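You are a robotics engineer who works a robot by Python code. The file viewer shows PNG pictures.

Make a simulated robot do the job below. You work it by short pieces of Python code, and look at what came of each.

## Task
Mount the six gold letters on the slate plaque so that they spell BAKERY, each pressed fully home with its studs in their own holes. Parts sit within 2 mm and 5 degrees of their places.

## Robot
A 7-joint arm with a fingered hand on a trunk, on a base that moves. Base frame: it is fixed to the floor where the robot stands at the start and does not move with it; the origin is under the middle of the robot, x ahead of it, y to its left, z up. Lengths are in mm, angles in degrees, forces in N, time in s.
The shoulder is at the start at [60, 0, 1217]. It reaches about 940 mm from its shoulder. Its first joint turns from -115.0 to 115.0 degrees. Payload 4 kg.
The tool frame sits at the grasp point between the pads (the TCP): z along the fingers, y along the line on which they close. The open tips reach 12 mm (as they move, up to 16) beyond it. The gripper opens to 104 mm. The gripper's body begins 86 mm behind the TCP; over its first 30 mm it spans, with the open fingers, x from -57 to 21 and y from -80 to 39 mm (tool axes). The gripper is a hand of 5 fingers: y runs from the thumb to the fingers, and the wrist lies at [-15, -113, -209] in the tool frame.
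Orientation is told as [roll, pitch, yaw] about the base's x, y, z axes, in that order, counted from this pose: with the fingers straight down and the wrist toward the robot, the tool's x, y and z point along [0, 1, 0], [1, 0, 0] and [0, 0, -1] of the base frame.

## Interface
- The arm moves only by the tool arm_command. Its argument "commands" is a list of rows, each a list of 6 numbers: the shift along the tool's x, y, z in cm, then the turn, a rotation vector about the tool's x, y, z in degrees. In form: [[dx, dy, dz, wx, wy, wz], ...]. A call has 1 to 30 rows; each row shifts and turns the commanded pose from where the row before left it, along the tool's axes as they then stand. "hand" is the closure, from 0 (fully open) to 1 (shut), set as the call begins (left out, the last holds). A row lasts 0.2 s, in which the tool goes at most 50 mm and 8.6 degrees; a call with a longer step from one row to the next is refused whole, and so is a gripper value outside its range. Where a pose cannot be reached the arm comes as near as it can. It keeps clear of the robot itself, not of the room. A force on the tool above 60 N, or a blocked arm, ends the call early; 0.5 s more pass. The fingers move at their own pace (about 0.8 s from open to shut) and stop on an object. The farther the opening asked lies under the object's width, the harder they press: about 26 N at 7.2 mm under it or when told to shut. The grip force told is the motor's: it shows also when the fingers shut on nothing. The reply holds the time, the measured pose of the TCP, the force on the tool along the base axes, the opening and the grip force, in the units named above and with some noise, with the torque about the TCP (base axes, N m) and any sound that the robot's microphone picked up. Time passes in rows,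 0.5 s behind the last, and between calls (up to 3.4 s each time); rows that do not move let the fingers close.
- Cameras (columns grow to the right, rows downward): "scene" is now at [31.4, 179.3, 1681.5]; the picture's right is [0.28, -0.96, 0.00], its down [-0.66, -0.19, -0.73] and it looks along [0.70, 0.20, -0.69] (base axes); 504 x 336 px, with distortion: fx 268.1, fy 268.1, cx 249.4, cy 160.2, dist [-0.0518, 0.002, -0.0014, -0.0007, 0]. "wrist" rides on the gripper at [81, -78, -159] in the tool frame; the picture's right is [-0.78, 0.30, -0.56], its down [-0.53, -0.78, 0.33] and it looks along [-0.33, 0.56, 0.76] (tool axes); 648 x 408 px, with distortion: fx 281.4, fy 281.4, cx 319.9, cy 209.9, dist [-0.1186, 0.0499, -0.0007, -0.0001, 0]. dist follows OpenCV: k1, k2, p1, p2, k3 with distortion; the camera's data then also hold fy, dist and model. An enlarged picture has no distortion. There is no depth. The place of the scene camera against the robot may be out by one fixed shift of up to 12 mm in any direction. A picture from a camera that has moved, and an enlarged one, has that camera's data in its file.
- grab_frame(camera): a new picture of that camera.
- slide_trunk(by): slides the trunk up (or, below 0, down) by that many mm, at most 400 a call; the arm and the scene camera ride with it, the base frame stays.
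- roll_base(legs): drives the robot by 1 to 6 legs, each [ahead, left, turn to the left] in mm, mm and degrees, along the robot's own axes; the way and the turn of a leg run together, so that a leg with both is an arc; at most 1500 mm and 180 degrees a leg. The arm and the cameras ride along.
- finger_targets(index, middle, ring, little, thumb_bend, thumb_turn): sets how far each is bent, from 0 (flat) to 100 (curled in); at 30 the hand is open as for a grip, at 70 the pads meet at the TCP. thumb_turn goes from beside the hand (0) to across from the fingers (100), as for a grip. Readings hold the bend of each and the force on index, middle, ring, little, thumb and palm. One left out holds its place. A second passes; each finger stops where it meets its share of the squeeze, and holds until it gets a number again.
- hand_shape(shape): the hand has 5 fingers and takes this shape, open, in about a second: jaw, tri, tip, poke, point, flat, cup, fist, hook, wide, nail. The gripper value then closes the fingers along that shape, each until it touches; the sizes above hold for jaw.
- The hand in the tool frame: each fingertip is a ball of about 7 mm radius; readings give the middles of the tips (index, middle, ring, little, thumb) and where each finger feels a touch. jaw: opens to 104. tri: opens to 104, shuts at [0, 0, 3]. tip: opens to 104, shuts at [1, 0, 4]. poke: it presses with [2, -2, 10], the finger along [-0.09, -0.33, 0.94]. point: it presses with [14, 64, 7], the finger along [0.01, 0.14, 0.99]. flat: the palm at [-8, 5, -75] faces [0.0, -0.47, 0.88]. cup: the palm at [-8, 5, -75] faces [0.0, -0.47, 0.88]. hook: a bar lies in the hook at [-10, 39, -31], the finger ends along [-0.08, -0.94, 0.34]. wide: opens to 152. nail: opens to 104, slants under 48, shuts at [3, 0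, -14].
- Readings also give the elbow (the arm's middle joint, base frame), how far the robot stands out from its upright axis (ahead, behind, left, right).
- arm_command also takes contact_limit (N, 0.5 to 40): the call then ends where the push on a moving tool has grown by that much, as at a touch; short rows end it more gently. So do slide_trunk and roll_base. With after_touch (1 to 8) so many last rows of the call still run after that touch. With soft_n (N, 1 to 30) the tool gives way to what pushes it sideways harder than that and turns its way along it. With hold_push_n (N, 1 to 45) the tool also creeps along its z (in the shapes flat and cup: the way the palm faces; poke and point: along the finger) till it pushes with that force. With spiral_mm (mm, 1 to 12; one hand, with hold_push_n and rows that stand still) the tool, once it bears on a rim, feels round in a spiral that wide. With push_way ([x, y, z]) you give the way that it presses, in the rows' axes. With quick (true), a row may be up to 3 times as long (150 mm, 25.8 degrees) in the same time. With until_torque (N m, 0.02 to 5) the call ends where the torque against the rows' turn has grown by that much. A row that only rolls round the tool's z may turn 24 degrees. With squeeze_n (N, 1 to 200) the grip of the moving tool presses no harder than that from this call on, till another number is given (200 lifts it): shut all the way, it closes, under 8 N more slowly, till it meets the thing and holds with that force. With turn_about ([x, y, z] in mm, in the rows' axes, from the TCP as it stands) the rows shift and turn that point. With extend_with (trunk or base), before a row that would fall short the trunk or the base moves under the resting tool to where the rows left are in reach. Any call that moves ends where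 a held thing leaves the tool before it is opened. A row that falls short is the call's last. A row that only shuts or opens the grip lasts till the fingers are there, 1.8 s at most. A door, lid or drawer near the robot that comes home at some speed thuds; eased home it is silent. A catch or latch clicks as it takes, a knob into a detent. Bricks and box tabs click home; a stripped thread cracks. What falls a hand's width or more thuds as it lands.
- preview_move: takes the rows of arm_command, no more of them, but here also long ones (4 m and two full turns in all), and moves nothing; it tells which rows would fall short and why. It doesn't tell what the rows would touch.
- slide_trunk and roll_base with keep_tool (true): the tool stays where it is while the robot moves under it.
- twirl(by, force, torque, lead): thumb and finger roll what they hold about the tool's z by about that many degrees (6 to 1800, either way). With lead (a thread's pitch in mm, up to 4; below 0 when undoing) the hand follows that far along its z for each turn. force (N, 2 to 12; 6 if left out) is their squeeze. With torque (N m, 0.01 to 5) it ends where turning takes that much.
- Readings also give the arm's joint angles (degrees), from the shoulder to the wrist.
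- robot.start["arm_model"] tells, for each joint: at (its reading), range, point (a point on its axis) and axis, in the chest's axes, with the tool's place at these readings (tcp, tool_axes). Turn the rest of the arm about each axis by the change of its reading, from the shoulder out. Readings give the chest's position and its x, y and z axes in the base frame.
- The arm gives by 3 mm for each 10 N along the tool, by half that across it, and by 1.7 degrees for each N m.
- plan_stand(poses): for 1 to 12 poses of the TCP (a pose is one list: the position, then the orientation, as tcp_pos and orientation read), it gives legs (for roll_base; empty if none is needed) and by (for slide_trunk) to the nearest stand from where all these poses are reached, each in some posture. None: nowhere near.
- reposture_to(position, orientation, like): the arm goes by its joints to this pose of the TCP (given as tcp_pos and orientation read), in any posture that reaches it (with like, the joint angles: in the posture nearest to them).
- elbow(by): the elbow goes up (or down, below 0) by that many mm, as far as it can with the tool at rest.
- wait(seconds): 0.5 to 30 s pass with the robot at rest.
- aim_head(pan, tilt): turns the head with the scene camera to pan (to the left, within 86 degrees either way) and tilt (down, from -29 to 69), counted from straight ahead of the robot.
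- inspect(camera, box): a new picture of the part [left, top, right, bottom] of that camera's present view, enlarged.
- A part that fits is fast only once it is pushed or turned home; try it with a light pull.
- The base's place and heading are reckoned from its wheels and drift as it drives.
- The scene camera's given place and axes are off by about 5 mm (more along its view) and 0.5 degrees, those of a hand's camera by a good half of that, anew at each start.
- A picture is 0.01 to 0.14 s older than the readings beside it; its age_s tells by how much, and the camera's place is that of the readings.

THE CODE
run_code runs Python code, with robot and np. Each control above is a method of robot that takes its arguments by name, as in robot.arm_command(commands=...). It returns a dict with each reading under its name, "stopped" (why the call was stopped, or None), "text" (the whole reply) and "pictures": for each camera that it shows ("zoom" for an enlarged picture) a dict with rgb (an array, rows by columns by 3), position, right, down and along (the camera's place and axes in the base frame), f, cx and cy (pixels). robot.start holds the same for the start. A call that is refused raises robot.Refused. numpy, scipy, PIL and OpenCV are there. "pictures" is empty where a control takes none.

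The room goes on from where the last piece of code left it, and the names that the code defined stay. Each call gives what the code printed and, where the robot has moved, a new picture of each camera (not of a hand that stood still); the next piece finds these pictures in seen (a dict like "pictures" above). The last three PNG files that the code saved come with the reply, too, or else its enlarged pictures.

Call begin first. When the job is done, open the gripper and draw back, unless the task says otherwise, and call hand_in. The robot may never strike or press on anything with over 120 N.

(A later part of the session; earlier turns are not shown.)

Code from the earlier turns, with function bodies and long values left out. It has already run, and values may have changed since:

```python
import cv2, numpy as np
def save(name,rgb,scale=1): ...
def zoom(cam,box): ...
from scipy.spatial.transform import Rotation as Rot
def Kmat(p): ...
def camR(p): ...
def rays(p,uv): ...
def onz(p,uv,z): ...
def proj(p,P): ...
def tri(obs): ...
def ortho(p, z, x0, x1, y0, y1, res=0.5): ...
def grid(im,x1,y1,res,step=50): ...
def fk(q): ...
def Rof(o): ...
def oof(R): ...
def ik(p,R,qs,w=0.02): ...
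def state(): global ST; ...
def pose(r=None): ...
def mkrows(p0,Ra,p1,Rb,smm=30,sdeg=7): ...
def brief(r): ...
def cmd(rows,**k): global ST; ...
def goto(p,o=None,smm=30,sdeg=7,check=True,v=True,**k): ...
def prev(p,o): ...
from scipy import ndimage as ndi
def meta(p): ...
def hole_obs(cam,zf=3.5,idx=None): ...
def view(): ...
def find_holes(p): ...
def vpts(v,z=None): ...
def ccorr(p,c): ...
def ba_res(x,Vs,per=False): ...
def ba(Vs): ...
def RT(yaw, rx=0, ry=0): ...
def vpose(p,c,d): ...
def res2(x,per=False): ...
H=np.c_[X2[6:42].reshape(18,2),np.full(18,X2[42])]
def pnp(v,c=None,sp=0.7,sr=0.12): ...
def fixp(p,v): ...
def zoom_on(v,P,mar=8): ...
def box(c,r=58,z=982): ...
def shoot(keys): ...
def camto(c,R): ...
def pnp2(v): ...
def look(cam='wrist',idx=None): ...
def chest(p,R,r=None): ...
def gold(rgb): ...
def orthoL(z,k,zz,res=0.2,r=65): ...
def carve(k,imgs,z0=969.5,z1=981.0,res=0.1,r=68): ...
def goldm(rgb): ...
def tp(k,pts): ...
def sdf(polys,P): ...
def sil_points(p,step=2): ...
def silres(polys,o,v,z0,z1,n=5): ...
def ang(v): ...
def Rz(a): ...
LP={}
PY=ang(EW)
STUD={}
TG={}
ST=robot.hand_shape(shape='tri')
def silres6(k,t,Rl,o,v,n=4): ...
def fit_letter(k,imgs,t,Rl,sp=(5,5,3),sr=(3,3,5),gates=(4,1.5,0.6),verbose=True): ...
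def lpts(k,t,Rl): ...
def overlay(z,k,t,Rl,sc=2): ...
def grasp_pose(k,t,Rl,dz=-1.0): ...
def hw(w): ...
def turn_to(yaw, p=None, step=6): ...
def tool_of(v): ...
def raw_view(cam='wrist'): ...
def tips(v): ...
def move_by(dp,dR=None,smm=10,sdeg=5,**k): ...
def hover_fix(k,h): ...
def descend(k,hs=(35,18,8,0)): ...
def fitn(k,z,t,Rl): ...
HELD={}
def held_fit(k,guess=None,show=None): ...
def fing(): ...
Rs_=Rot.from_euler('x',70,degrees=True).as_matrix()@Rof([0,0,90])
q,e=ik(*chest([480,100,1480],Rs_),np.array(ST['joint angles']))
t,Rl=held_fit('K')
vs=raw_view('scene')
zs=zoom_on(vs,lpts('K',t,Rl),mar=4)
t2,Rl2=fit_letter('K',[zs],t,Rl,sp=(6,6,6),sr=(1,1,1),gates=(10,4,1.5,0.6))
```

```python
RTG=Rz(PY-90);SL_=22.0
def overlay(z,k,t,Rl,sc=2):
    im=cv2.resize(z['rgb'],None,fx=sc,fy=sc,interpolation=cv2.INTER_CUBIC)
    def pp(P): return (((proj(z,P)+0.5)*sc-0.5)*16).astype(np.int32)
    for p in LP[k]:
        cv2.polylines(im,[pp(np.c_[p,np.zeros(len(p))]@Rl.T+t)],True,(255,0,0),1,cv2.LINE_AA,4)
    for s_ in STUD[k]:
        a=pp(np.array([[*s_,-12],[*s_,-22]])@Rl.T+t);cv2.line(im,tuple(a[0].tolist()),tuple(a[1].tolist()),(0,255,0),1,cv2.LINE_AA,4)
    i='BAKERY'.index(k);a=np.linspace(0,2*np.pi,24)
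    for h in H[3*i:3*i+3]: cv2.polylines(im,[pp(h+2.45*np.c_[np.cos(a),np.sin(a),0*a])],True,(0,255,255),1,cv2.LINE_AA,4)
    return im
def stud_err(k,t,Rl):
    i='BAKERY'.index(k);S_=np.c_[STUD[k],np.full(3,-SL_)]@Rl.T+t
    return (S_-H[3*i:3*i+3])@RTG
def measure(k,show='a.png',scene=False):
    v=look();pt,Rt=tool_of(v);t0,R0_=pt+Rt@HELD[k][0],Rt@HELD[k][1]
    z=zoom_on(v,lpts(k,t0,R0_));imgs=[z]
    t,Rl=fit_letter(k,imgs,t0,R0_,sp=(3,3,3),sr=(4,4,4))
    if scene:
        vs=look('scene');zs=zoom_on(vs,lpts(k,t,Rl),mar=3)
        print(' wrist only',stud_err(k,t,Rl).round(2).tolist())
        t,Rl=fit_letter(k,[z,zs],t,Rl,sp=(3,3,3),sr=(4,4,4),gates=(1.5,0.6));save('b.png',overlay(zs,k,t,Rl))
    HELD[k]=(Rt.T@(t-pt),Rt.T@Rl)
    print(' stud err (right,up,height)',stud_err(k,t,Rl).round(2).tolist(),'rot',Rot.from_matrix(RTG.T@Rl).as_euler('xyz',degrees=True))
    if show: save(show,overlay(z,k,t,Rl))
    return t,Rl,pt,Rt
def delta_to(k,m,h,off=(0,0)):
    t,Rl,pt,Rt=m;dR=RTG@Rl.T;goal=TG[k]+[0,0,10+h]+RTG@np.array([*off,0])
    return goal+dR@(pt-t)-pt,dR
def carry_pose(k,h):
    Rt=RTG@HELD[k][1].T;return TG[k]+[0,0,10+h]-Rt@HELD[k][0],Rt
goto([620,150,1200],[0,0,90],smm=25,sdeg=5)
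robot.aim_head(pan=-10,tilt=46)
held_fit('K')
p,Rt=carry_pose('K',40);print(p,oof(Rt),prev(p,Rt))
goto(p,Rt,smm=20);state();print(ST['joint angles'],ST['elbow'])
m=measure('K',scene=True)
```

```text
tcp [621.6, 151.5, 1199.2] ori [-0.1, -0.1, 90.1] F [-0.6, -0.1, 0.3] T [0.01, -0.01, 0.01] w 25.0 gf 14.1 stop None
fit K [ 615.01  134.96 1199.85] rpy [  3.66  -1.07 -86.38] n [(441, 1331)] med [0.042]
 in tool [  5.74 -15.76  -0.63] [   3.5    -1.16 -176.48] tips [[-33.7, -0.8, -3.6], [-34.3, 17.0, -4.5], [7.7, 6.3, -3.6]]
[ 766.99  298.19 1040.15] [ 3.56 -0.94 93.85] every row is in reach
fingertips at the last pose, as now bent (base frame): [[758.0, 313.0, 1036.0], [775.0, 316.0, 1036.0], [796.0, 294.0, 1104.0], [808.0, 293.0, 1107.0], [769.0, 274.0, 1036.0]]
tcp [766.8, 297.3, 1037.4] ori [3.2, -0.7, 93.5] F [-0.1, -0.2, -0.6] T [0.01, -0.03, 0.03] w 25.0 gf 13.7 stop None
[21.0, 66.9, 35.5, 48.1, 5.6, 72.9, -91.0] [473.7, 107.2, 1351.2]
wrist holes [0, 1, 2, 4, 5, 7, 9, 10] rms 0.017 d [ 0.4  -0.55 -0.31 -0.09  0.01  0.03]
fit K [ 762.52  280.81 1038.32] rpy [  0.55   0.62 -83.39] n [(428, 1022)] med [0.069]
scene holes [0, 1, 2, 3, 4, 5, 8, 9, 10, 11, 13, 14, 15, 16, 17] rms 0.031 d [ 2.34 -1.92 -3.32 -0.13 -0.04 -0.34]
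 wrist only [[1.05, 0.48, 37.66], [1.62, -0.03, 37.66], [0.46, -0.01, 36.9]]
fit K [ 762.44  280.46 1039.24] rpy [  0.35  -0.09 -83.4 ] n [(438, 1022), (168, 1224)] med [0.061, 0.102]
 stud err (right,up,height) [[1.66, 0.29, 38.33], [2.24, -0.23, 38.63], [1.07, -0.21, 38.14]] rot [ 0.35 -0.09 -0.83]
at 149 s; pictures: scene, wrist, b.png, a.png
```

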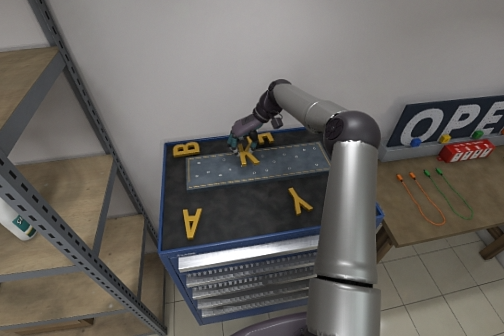

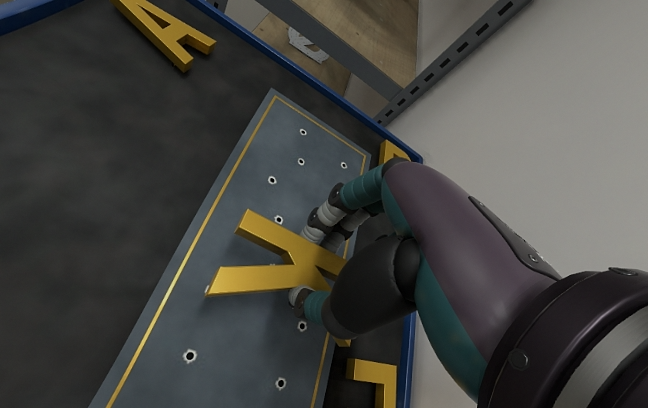

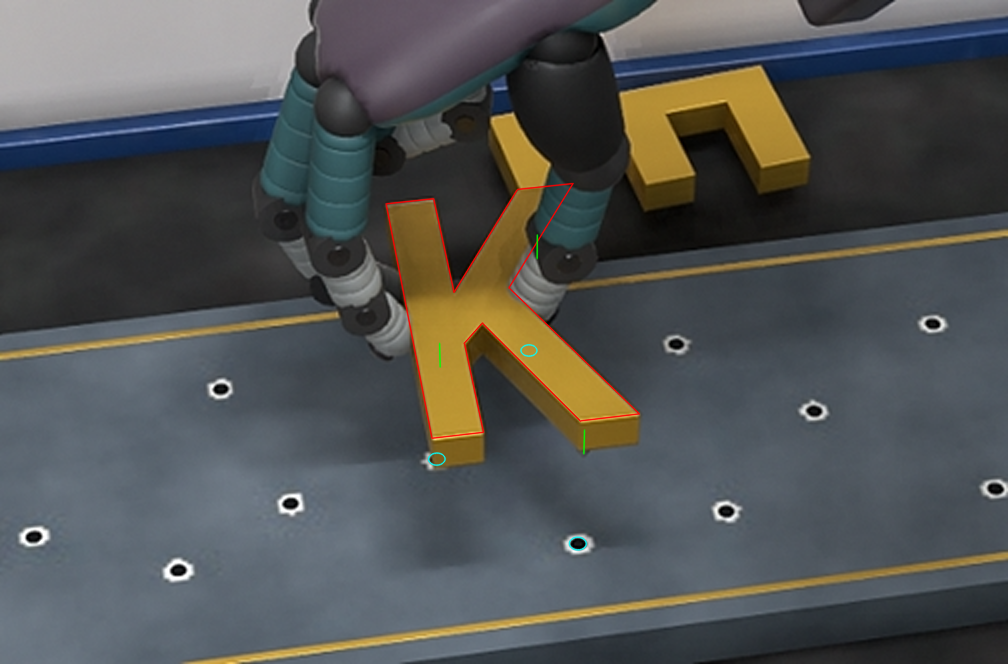

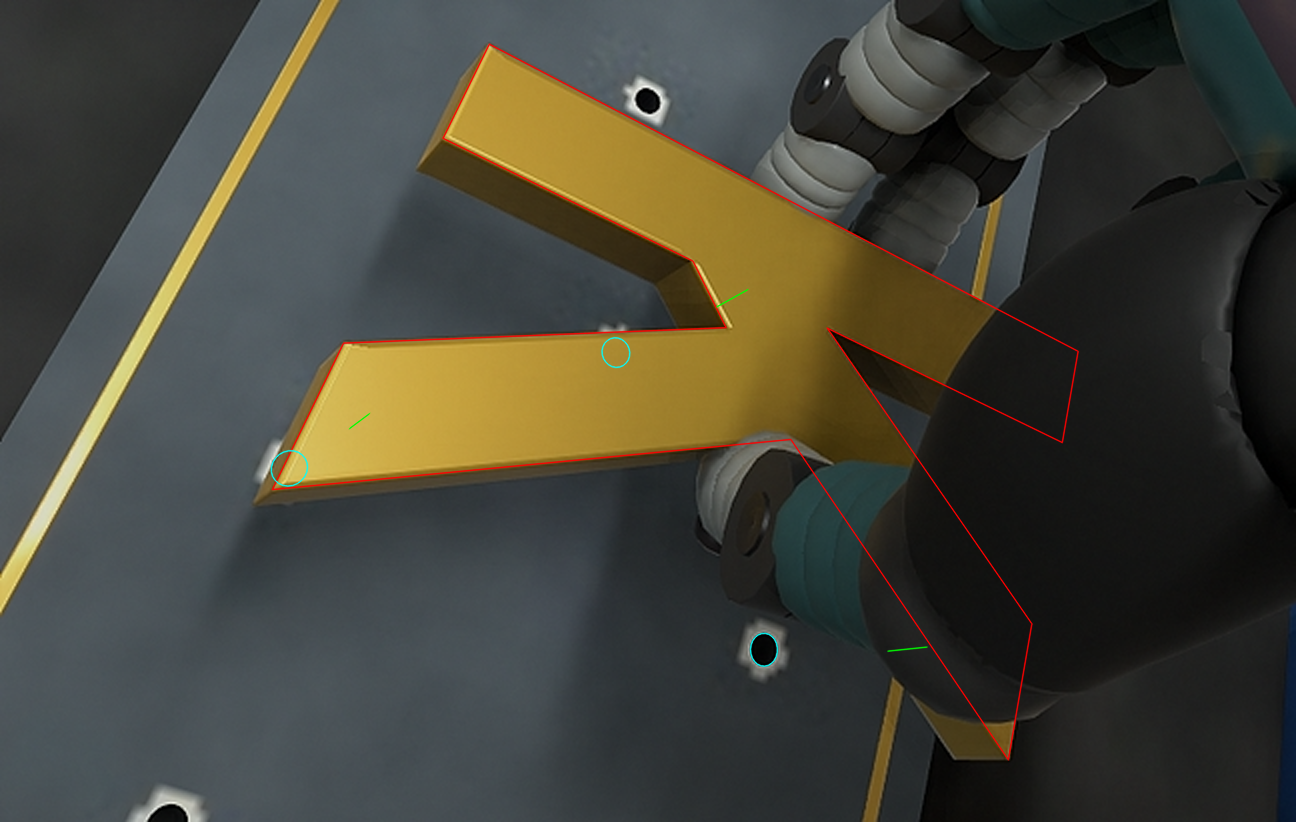

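```python
def goldm(rgb):
    g=cv2.GaussianBlur(rgb.astype(np.float32),(0,0),0.6);r,gg,b=g[...,0],g[...,1],g[...,2]
    return (((r-b)>0.22*r+4)&(r>gg*0.9)&(r>20))|((r>170)&(r>b+14))
def sil_points(p,step=2):
    rgb=p['rgb'].astype(np.float32);m=goldm(p['rgb'])
    m=ndi.binary_opening(ndi.binary_closing(m,iterations=1),iterations=1)
    cs,_=cv2.findContours(m.astype(np.uint8),cv2.RETR_LIST,cv2.CHAIN_APPROX_NONE)
    cs=[c[::step,0] for c in cs if len(c)>30]
    if not cs: return np.zeros((0,2)),np.zeros((0,3))
    pts=np.vstack(cs).astype(float);h,w=m.shape
    pts=pts[(pts[:,0]>6)&(pts[:,0]<w-7)&(pts[:,1]>6)&(pts[:,1]<h-7)]
    sm=ndi.gaussian_filter(m.astype(float),2);gy,gx=np.gradient(sm)
    n=-np.c_[gx[pts[:,1].astype(int),pts[:,0].astype(int)],gy[pts[:,1].astype(int),pts[:,0].astype(int)]];n/=np.linalg.norm(n,axis=1)[:,None]+1e-9
    ts=np.arange(-2.25,3.01,0.25);S=pts[:,None]+ts[None,:,None]*n[:,None]
    C=np.stack([ndi.map_coordinates(rgb[...,c],[S[...,1],S[...,0]],order=1) for c in range(3)],-1)
    ci=C[:,:3].mean(1);co=C[:,-3:].mean(1);d=ci-co
    dc=d-0.6*d.mean(1,keepdims=True)
    al=((C-co[:,None])*dc[:,None]).sum(-1)/((d*dc).sum(-1)[:,None]+1e-6)
    t=ts[0]+0.25*(np.clip(al,0,1).sum(1)-0.5)
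    ok=(np.linalg.norm(d,axis=1)>14)&((ci[:,0]-ci[:,2])-(co[:,0]-co[:,2])>10)
    return (pts+t[:,None]*n)[ok],co[ok]
m=measure('K',scene=True)
dp,dR=delta_to('K',m,15);move_by(dp,dR,smm=6,contact_limit=4);state()
m=measure('K',scene=True)
dp,dR=delta_to('K',m,4);move_by(dp,dR,smm=4,contact_limit=4);state()
m=measure('K',scene=True)
```

```text
wrist holes [0, 1, 2, 4, 5, 7, 9, 10] rms 0.017 d [ 0.4  -0.55 -0.31 -0.09  0.01  0.03]
fit K [ 762.53  280.59 1039.04] rpy [  0.53   0.03 -83.42] n [(524, 1035)] med [0.056]
scene holes [0, 1, 2, 3, 4, 5, 8, 9, 10, 11, 12, 13, 14, 15, 16, 17] rms 0.030 d [ 2.28 -1.97 -3.37 -0.13 -0.05 -0.34]
 wrist only [[1.5, 0.47, 38.17], [2.09, -0.06, 38.52], [0.89, -0.04, 37.78]]
fit K [ 762.46  280.47 1039.26] rpy [  0.4   -0.09 -83.41] n [(524, 1035), (200, 1190)] med [0.055, 0.098]
 stud err (right,up,height) [[1.65, 0.32, 38.36], [2.23, -0.2, 38.69], [1.06, -0.18, 38.13]] rot [ 0.4  -0.09 -0.84]
tcp [768.6, 298.8, 1016.8] ori [4.0, -0.7, 94.5] F [-0.2, -0.7, 0.1] T [-0.02, -0.03, 0.03] w 25.0 gf 14.0 stop None
wrist holes [0, 1, 2, 4, 5, 9, 10] rms 0.011 d [-0.47 -0.61  1.55 -0.01 -0.03 -0.04]
fit K [ 763.46  281.96 1016.35] rpy [ -0.21  -0.12 -82.38] n [(517, 1008)] med [0.042]
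scene holes [0, 1, 2, 3, 4, 5, 8, 9, 10, 11, 12, 13, 14, 15, 16, 17] rms 0.033 d [ 2.21 -1.93 -3.34 -0.13 -0.05 -0.34]
 wrist only [[0.31, 0.92, 15.43], [0.18, 1.03, 15.35], [0.43, 1.04, 15.65]]
fit K [ 763.38  281.84 1016.54] rpy [ -0.25  -0.13 -82.38] n [(517, 1008), (189, 1335)] med [0.044, 0.09]
 stud err (right,up,height) [[0.42, 0.81, 15.62], [0.29, 0.92, 15.53], [0.55, 0.93, 15.87]] rot [-0.25 -0.13  0.19]
tcp [766.6, 299.7, 1005.4] ori [3.5, -1.0, 94.5] F [-0.3, 0.3, -0.6] T [0.02, 0.03, 0.0] w 25.1 gf 14.2 stop None
wrist holes [0, 1, 2, 4, 5, 9, 10] rms 0.014 d [-0.8  -0.31  0.38 -0.04 -0.05 -0.05]
fit K [ 761.21  282.34 1004.79] rpy [  0.21   0.54 -83.38] n [(501, 1023)] med [0.028]
scene holes [0, 1, 2, 3, 4, 5, 8, 9, 10, 11, 12, 13, 14, 15, 16, 17] rms 0.046 d [ 1.96 -2.12 -3.58 -0.12 -0.07 -0.34]
 wrist only [[-0.6, -0.75, 4.1], [-0.04, -1.25, 3.92], [-1.18, -1.24, 3.63]]
fit K [ 761.13  282.11 1005.25] rpy [  0.13   0.4  -83.41] n [(502, 1023), (187, 1238)] med [0.042, 0.078]
 stud err (right,up,height) [[-0.34, -0.89, 4.52], [0.24, -1.41, 4.36], [-0.93, -1.39, 4.18]] rot [ 0.13  0.4  -0.84]
at 152 s; pictures: scene, wrist, b.png, a.png
```

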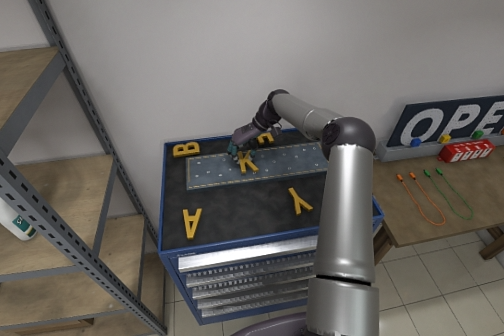

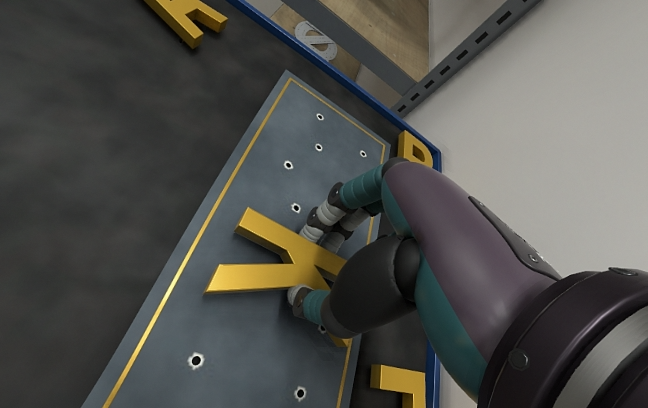

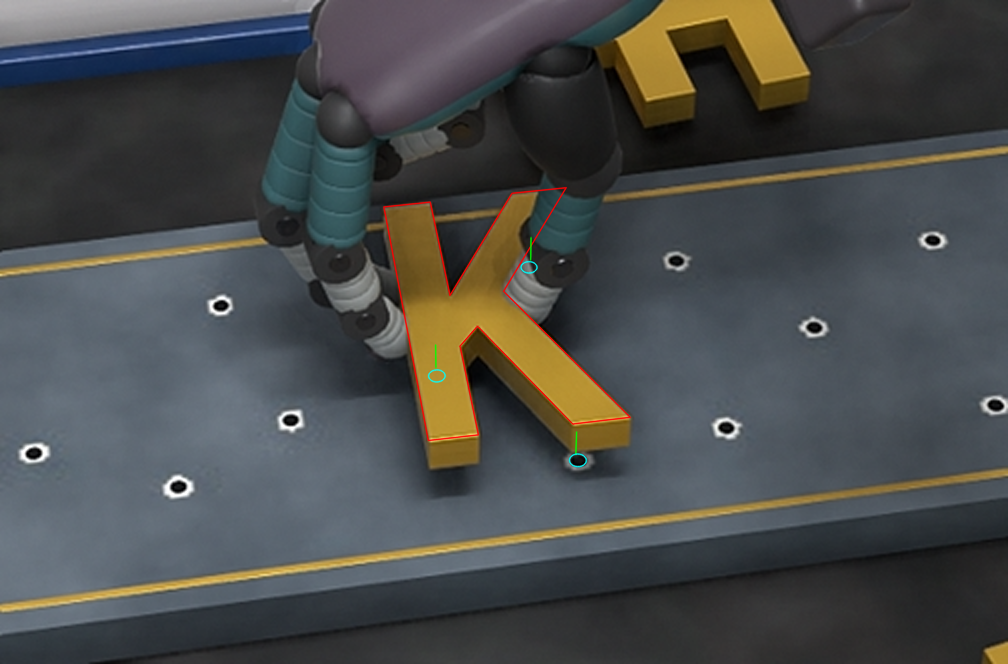

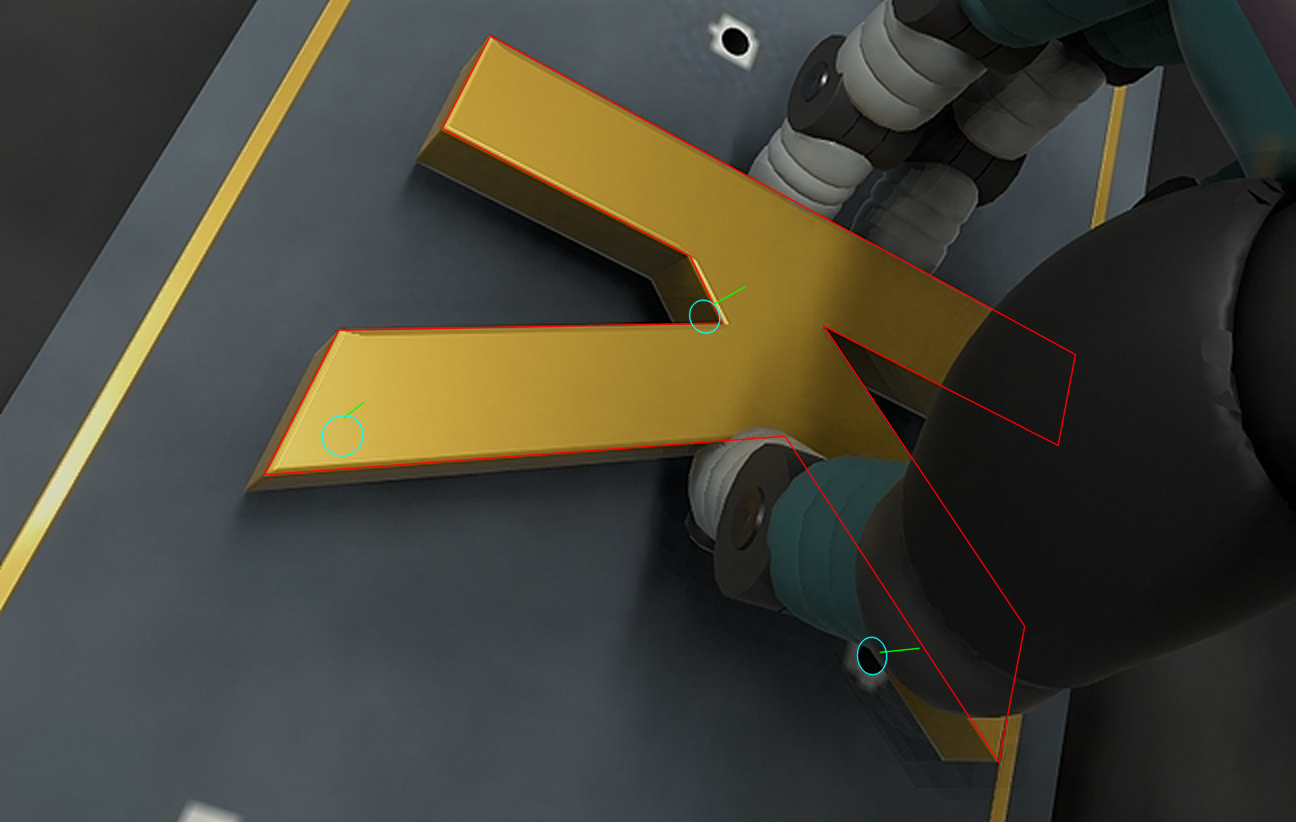

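```python
def servo(k,m,h,tol=0.6,n=6,gain=0.8,scene=False):
    for i in range(n):
        e=stud_err(k,m[0],m[1])
        if np.linalg.norm(e[:,:2],axis=1).max()<tol and abs(e[:,2].mean()-h)<1.2: print('aligned');return m,True
        dp,dR=delta_to(k,m,h);rv=Rot.from_matrix(dR).as_rotvec()
        print('cmd',(gain*dp)@RTG,np.degrees(gain*rv)@RTG)
        r=move_by(gain*dp,Rot.from_rotvec(gain*rv).as_matrix(),smm=3,contact_limit=4);state()
        m=measure(k,scene=scene)
        if r['stopped']: return m,False
    return m,False
m,ok=servo('K',m,2.0,n=4)
```

```text
cmd [ 0.08  0.81 -2.  ] [-0.11 -0.32  0.67]
tcp [767.9, 297.3, 1003.2] ori [3.6, -0.8, 94.9] F [0.4, 1.3, -1.0] T [0.01, 0.0, -0.01] w 23.6 gf 14.1 stop None
wrist holes [0, 1, 2, 4, 5, 9, 10] rms 0.013 d [-0.36  0.2  -0.48 -0.01 -0.02  0.07]
fit K [ 761.5   281.56 1002.84] rpy [  0.26   0.25 -83.05] n [(503, 1041)] med [0.028]
 stud err (right,up,height) [[0.31, -0.66, 2.05], [0.65, -0.96, 2.08], [-0.04, -0.95, 1.72]] rot [ 0.26  0.25 -0.48]
cmd [-0.36  0.64 -0.05] [-0.21 -0.2   0.39]
tcp [767.9, 297.6, 1003.2] ori [3.6, -0.6, 95.1] F [1.1, 0.7, 0.0] T [0.0, 0.02, 0.02] w 23.9 gf 14.3 stop None
wrist holes [0, 1, 2, 4, 5, 9, 10] rms 0.016 d [-0.82 -1.38 -0.05 -0.03  0.03  0.06]
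fit K [ 762.66  282.35 1003.  ] rpy [  0.25   0.18 -81.17] n [(480, 1010)] med [0.027]
 stud err (right,up,height) [[-0.29, -0.07, 2.18], [-1.28, 0.77, 2.25], [0.67, 0.8, 1.9]] rot [0.25 0.18 1.4 ]
cmd [ 0.33  0.04 -0.16] [-0.2  -0.14 -1.12]
tcp [768.2, 298.2, 1002.7] ori [4.2, -0.1, 94.2] F [0.1, 0.5, -0.9] T [-0.01, 0.03, 0.02] w 23.9 gf 13.9 stop None
wrist holes [0, 1, 2, 4, 5, 9, 10] rms 0.015 d [-1.01 -1.33  0.73 -0.06 -0.03  0.04]
fit K [ 762.5   281.77 1003.17] rpy [ -0.37  -0.17 -82.58] n [(493, 1027)] med [0.031]
 stud err (right,up,height) [[0.4, -0.04, 2.24], [0.41, -0.06, 2.09], [0.38, -0.05, 2.6]] rot [-0.37 -0.17 -0.01]
aligned
at 156 s; pictures: scene, wrist, a.png
```

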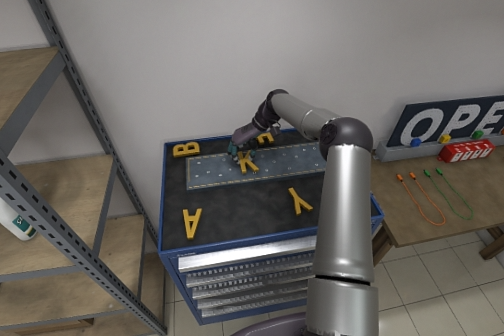

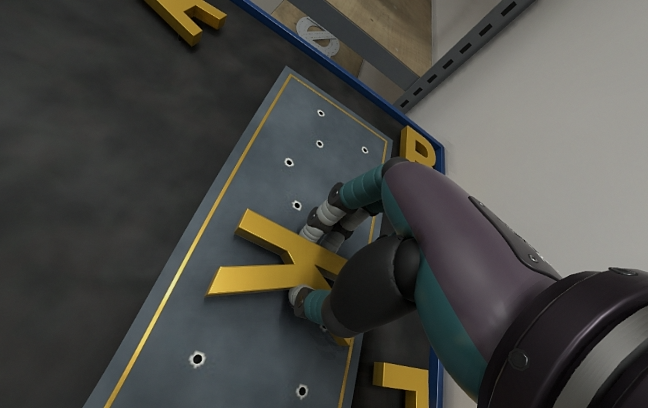

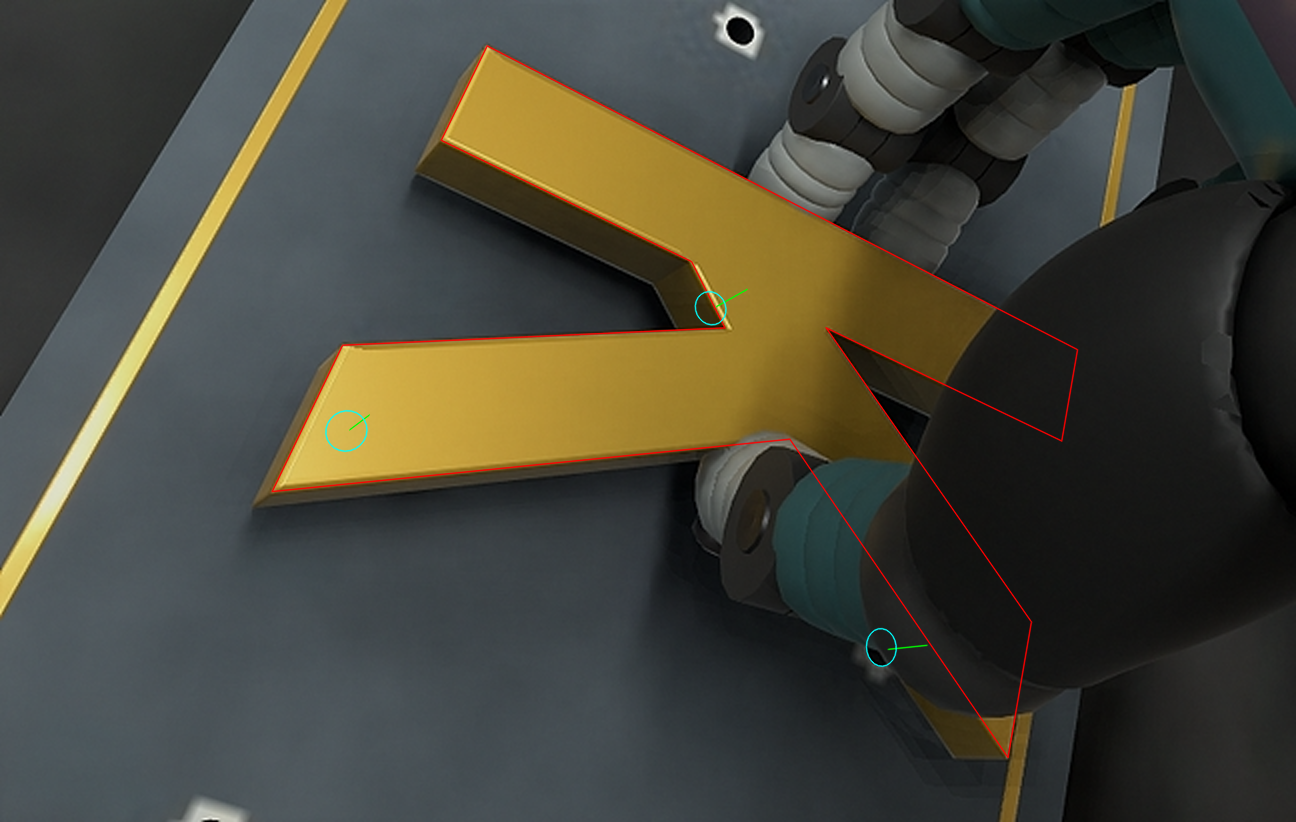

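```python
r=move_by([0,0,-7],smm=1.5,contact_limit=4);print(r['text'][:200]);state();fing()
m=measure('K',scene=True)
```

```text
tcp [767.2, 298.9, 994.6] ori [4.2, -0.3, 94.2] F [0.2, 0.3, -0.9] T [0.0, -0.06, 0.04] w 23.6 gf 12.9 stop None
t: 157.3
tcp_pos: [767.2, 298.9, 994.6]
orientation: [4.2, -0.3, 94.2]
ft_force: [0.2, 0.3, -0.9]
wrist_torque: [0.0, -0.06, 0.04]
width: 23.6
gripper_force: 12.9
shape: tri
bend: [61.0, 61.0, 100.0, 
 w 23.6 gf 13.8 ff [7.8, 5.4, 0.1, 0.1, 14.6, 0.0] F [0.91, 0.43, -0.4]
wrist holes [0, 1, 2, 4, 5, 9, 10] rms 0.012 d [-1.09 -0.84  0.42 -0.03 -0.06 -0.05]
fit K [761.99 281.68 995.84] rpy [  0.08  -0.57 -82.89] n [(470, 1048)] med [0.032]
scene holes [0, 1, 2, 3, 4, 5, 9, 10, 11, 12, 13, 14, 15, 16, 17] rms 0.033 d [ 2.33 -1.72 -3.38 -0.15 -0.05 -0.35]
 wrist only [[0.57, -0.29, -5.24], [0.79, -0.49, -4.83], [0.34, -0.48, -4.95]]
fit K [761.89 281.42 996.36] rpy [ -0.06  -0.67 -82.91] n [(467, 1048), (170, 1240)] med [0.053, 0.066]
 stud err (right,up,height) [[0.85, -0.47, -4.75], [1.09, -0.68, -4.39], [0.61, -0.67, -4.3]] rot [-0.06 -0.67 -0.34]
at 158 s; pictures: scene, wrist, b.png, a.png
```

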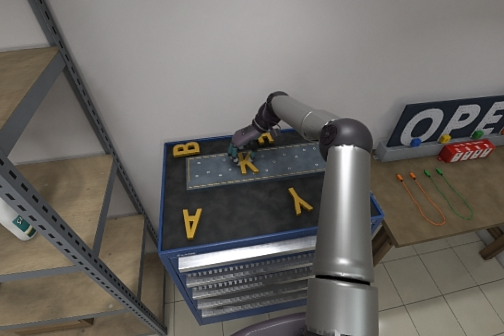

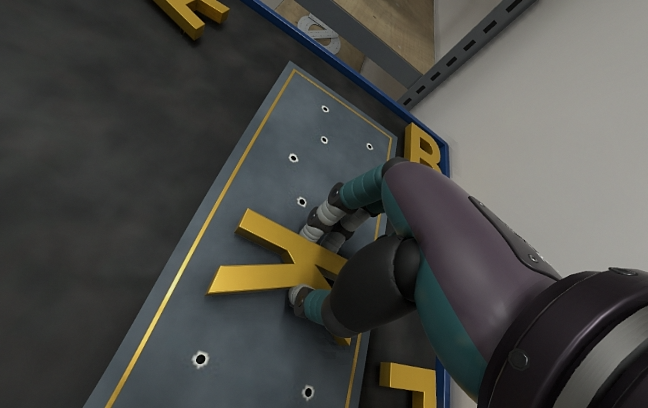

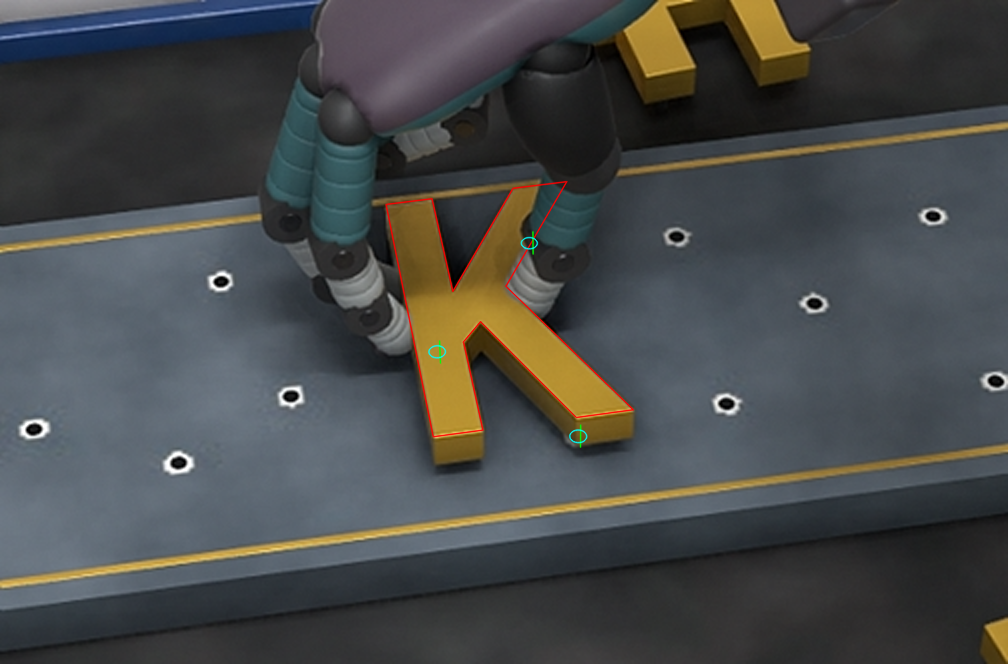

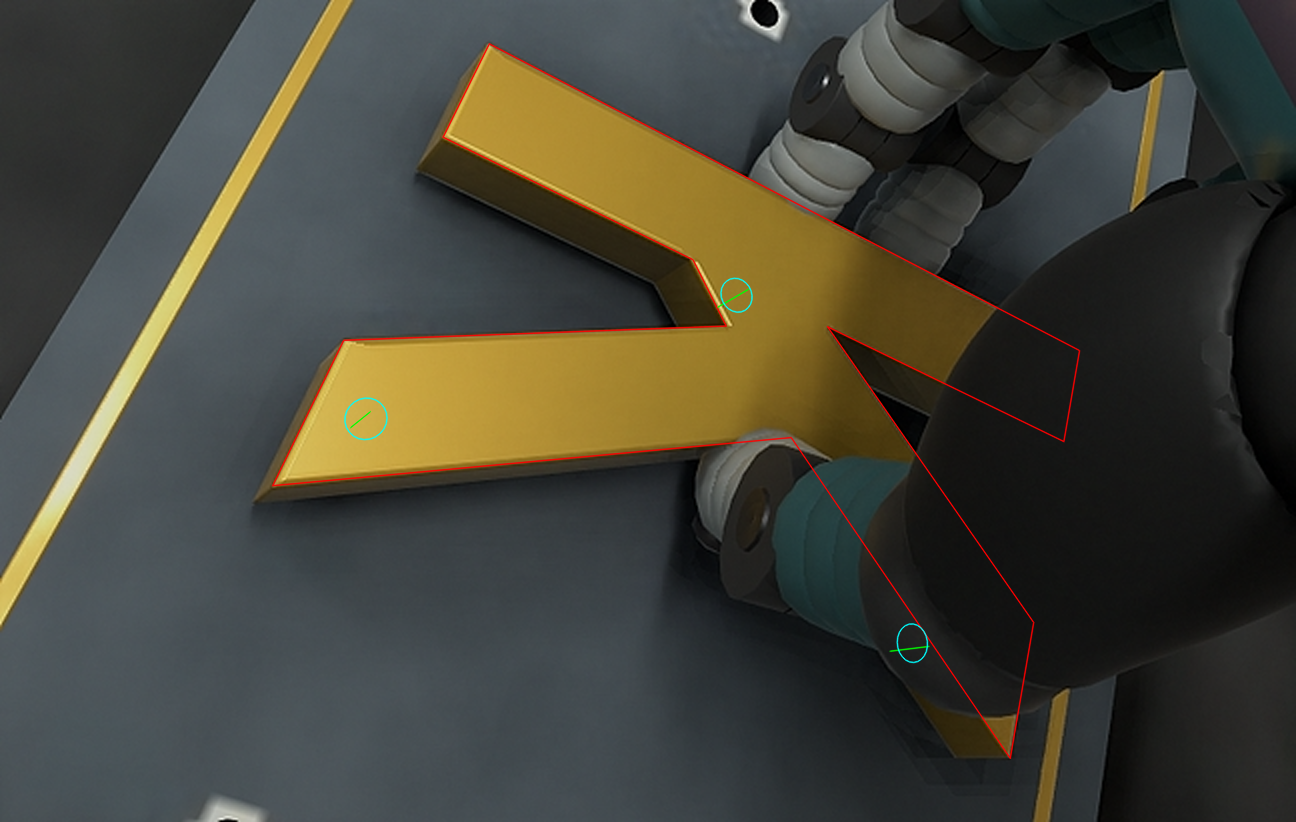

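```python
def extra(r):
    L=[l for l in r['text'].split('\n') if l.split(':')[0] not in ('t','tcp_pos','orientation','ft_force','mean force','wrist_torque','width','gripper_force','shape','bend','finger forces','fingertips','touch','joint angles','elbow','trunk travel left (down, up)','robot x, y, heading','stands out','chest position','chest axes','head pan, tilt',"joints allow a turn about the tool's z of")]
    if L: print(' NOTE',L)
def brief(r):
    extra(r)
    return 'tcp %s ori %s F %s T %s w %.1f gf %.1f stop %s'%(r['tcp_pos'],r['orientation'],r['ft_force'],r['wrist_torque'],r['width'],r['gripper_force'],r['stopped'])
r=move_by(RTG@[-0.3,0.3,0]+[0,0,-6],smm=1.0,contact_limit=7);state();fing()
m=measure('K',scene=True)
```

```text
tcp [766.8, 297.7, 992.7] ori [4.1, -0.3, 94.3] F [-1.1, 0.4, 5.2] T [-0.01, -0.04, 0.03] w 23.7 gf 13.9 stop None
 w 24.6 gf 13.7 ff [8.3, 8.5, 0.1, 0.0, 18.5, 0.1] F [0.02, -0.05, 5.9]
wrist holes [0, 1, 2, 4, 5, 9, 10] rms 0.012 d [ 0.23 -1.1   0.95 -0.11 -0.05 -0.05]
fit K [762.29 282.53 991.6 ] rpy [ -1.05   0.35 -82.69] n [(469, 1040)] med [0.066]
scene holes [0, 1, 2, 3, 4, 5, 9, 10, 11, 12, 13, 14, 15, 16, 17] rms 0.030 d [ 2.13 -2.03 -3.46 -0.13 -0.06 -0.34]
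 wrist only [[-0.59, -0.39, -9.16], [-0.51, -0.47, -10.1], [-0.67, -0.45, -8.63]]
fit K [762.13 281.98 992.87] rpy [ -1.13  -0.27 -82.78] n [(459, 1040), (185, 1270)] med [0.097, 0.106]
 stud err (right,up,height) [[0.18, -0.62, -8.1], [0.33, -0.76, -8.72], [0.02, -0.73, -7.14]] rot [-1.13 -0.27 -0.21]
at 160 s; pictures: scene, wrist, b.png, a.png
```

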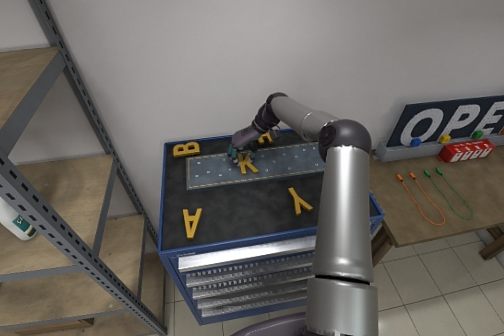

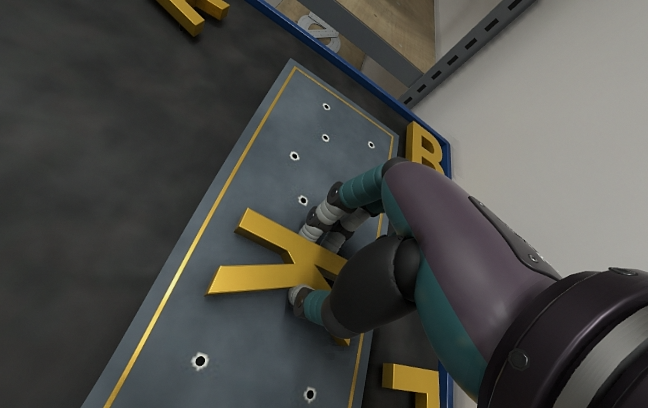

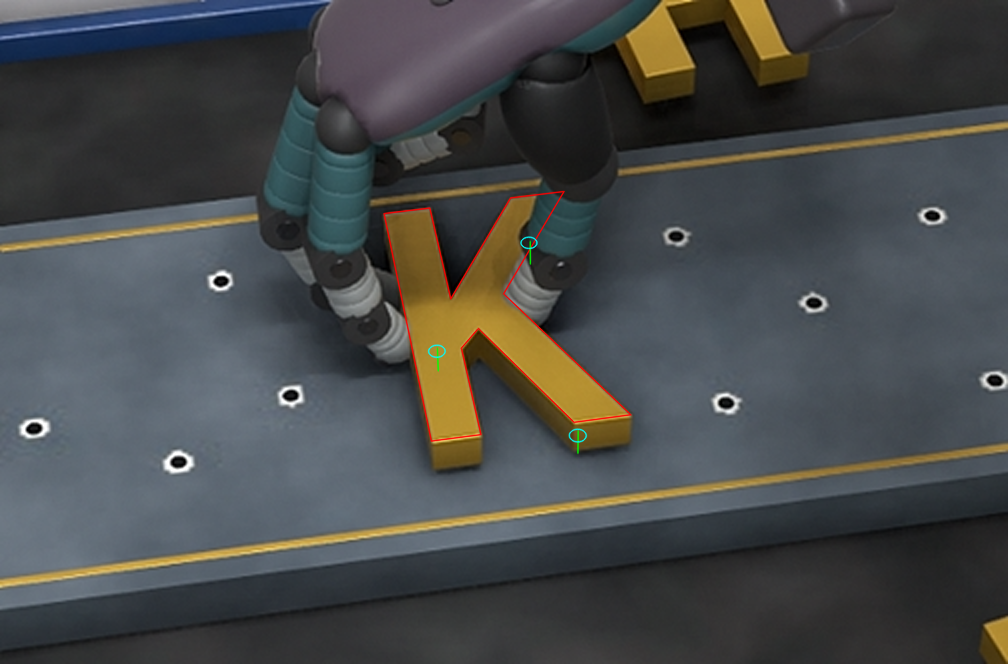

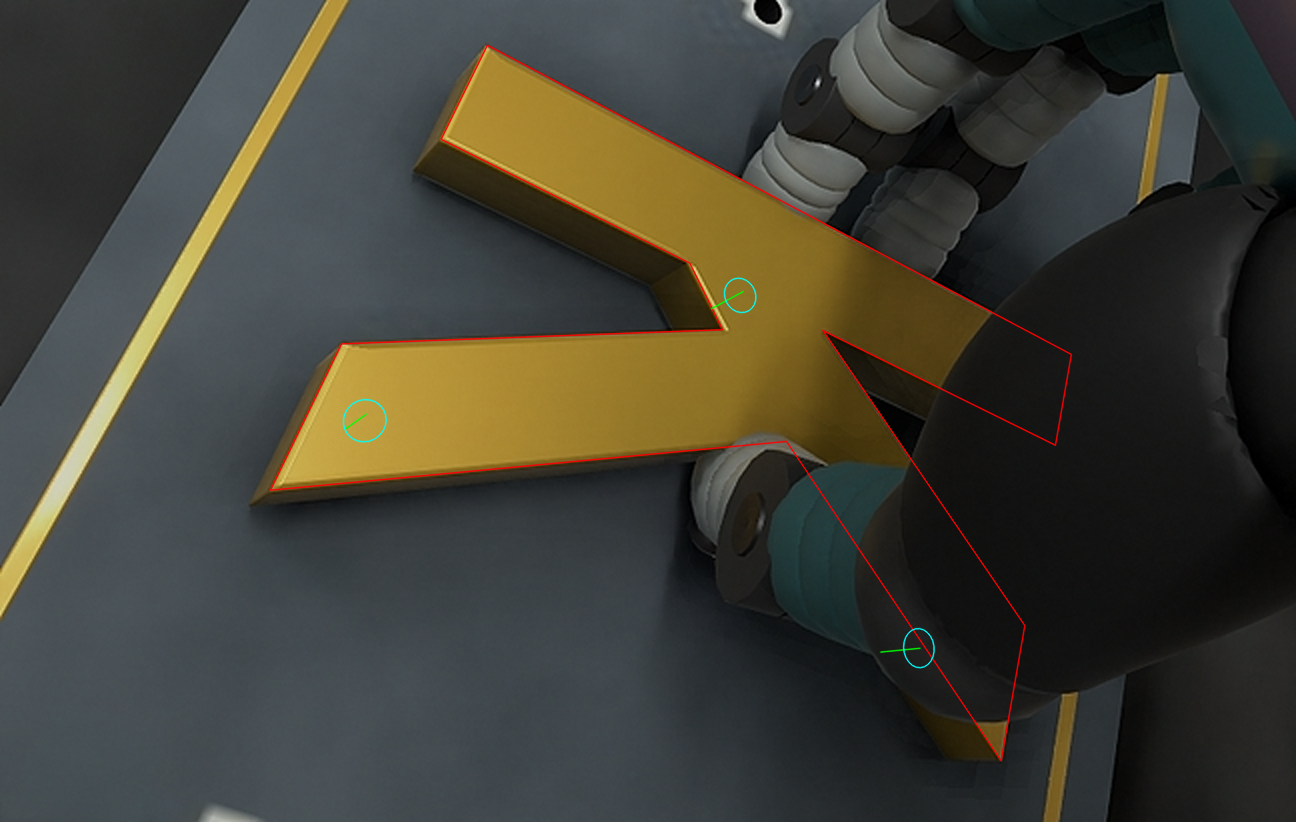

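```python
def seat(k,show=True,scene=True):
    v=look();t0=TG[k]+[0,0,1];z=zoom_on(v,lpts(k,t0,RTG));imgs=[z]
    t,Rl=fit_letter(k,imgs,t0,RTG,sp=(1,1,3),sr=(3,3,1))
    print(' wrist only',stud_err(k,t,Rl).round(2).tolist())
    if scene:
        vs=look('scene');zs=zoom_on(vs,lpts(k,t,Rl),mar=3)
        t,Rl=fit_letter(k,[z,zs],t,Rl,sp=(3,3,3),sr=(4,4,4),gates=(1.5,0.6))
        if show: save('b.png',overlay(zs,k,t,Rl))
    print(' stud err (right,up,height)',stud_err(k,t,Rl).round(2).tolist(),'rot',Rot.from_matrix(RTG.T@Rl).as_euler('xyz',degrees=True))
    if show: save('a.png',z['rgb'],2)
    return t,Rl,v
move_by([0,0,1.2]);r=cmd([[0]*6]*5,hand=hw(42));print(brief(r))
move_by([0,0,15],smm=4,contact_limit=5);move_by([25,-25,30],smm=10);state()
t,Rl,v=seat('K')
```

```text
tcp [766.8, 297.9, 992.6] ori [4.1, -0.3, 94.1] F [-1.8, 0.2, 5.7] T [-0.02, -0.03, 0.01] w 24.6 gf 14.0 stop None
tcp [768.5, 298.8, 993.5] ori [4.2, -0.4, 94.1] F [0.1, 1.0, 2.5] T [0.06, -0.03, 0.0] w 42.8 gf 0.0 stop None
tcp [767.3, 299.9, 1005.1] ori [4.1, -0.3, 94.0] F [0.5, -0.3, 0.2] T [0.01, 0.0, -0.04] w 42.6 gf 0.0 stop None
tcp [792.3, 271.9, 1035.4] ori [4.1, -0.3, 94.0] F [0.9, 0.4, 0.8] T [0.0, 0.01, -0.01] w 42.6 gf 0.1 stop None
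wrist holes [0, 1, 2, 4, 5, 9, 10, 11] rms 0.015 d [ 0.09 -1.08  0.44  0.   -0.05  0.06]
fit K [762.66 282.45 990.76] rpy [  0.08   0.08 -82.65] n [(688, 1135)] med [0.05]
 wrist only [[-0.36, 0.4, -10.09], [-0.3, 0.34, -10.08], [-0.42, 0.35, -10.19]]
scene holes [0, 1, 2, 3, 4, 5, 9, 10, 11, 12, 13, 14, 15, 17] rms 0.035 d [ 2.36 -1.77 -3.38 -0.14 -0.05 -0.35]
fit K [762.64 282.28 991.08] rpy [ -0.13   0.06 -82.61] n [(688, 1135), (209, 1387)] med [0.052, 0.094]
 stud err (right,up,height) [[-0.18, 0.26, -9.77], [-0.15, 0.23, -9.9], [-0.21, 0.24, -9.72]] rot [-0.13  0.06 -0.04]
at 167 s; pictures: scene, wrist, b.png, a.png
```

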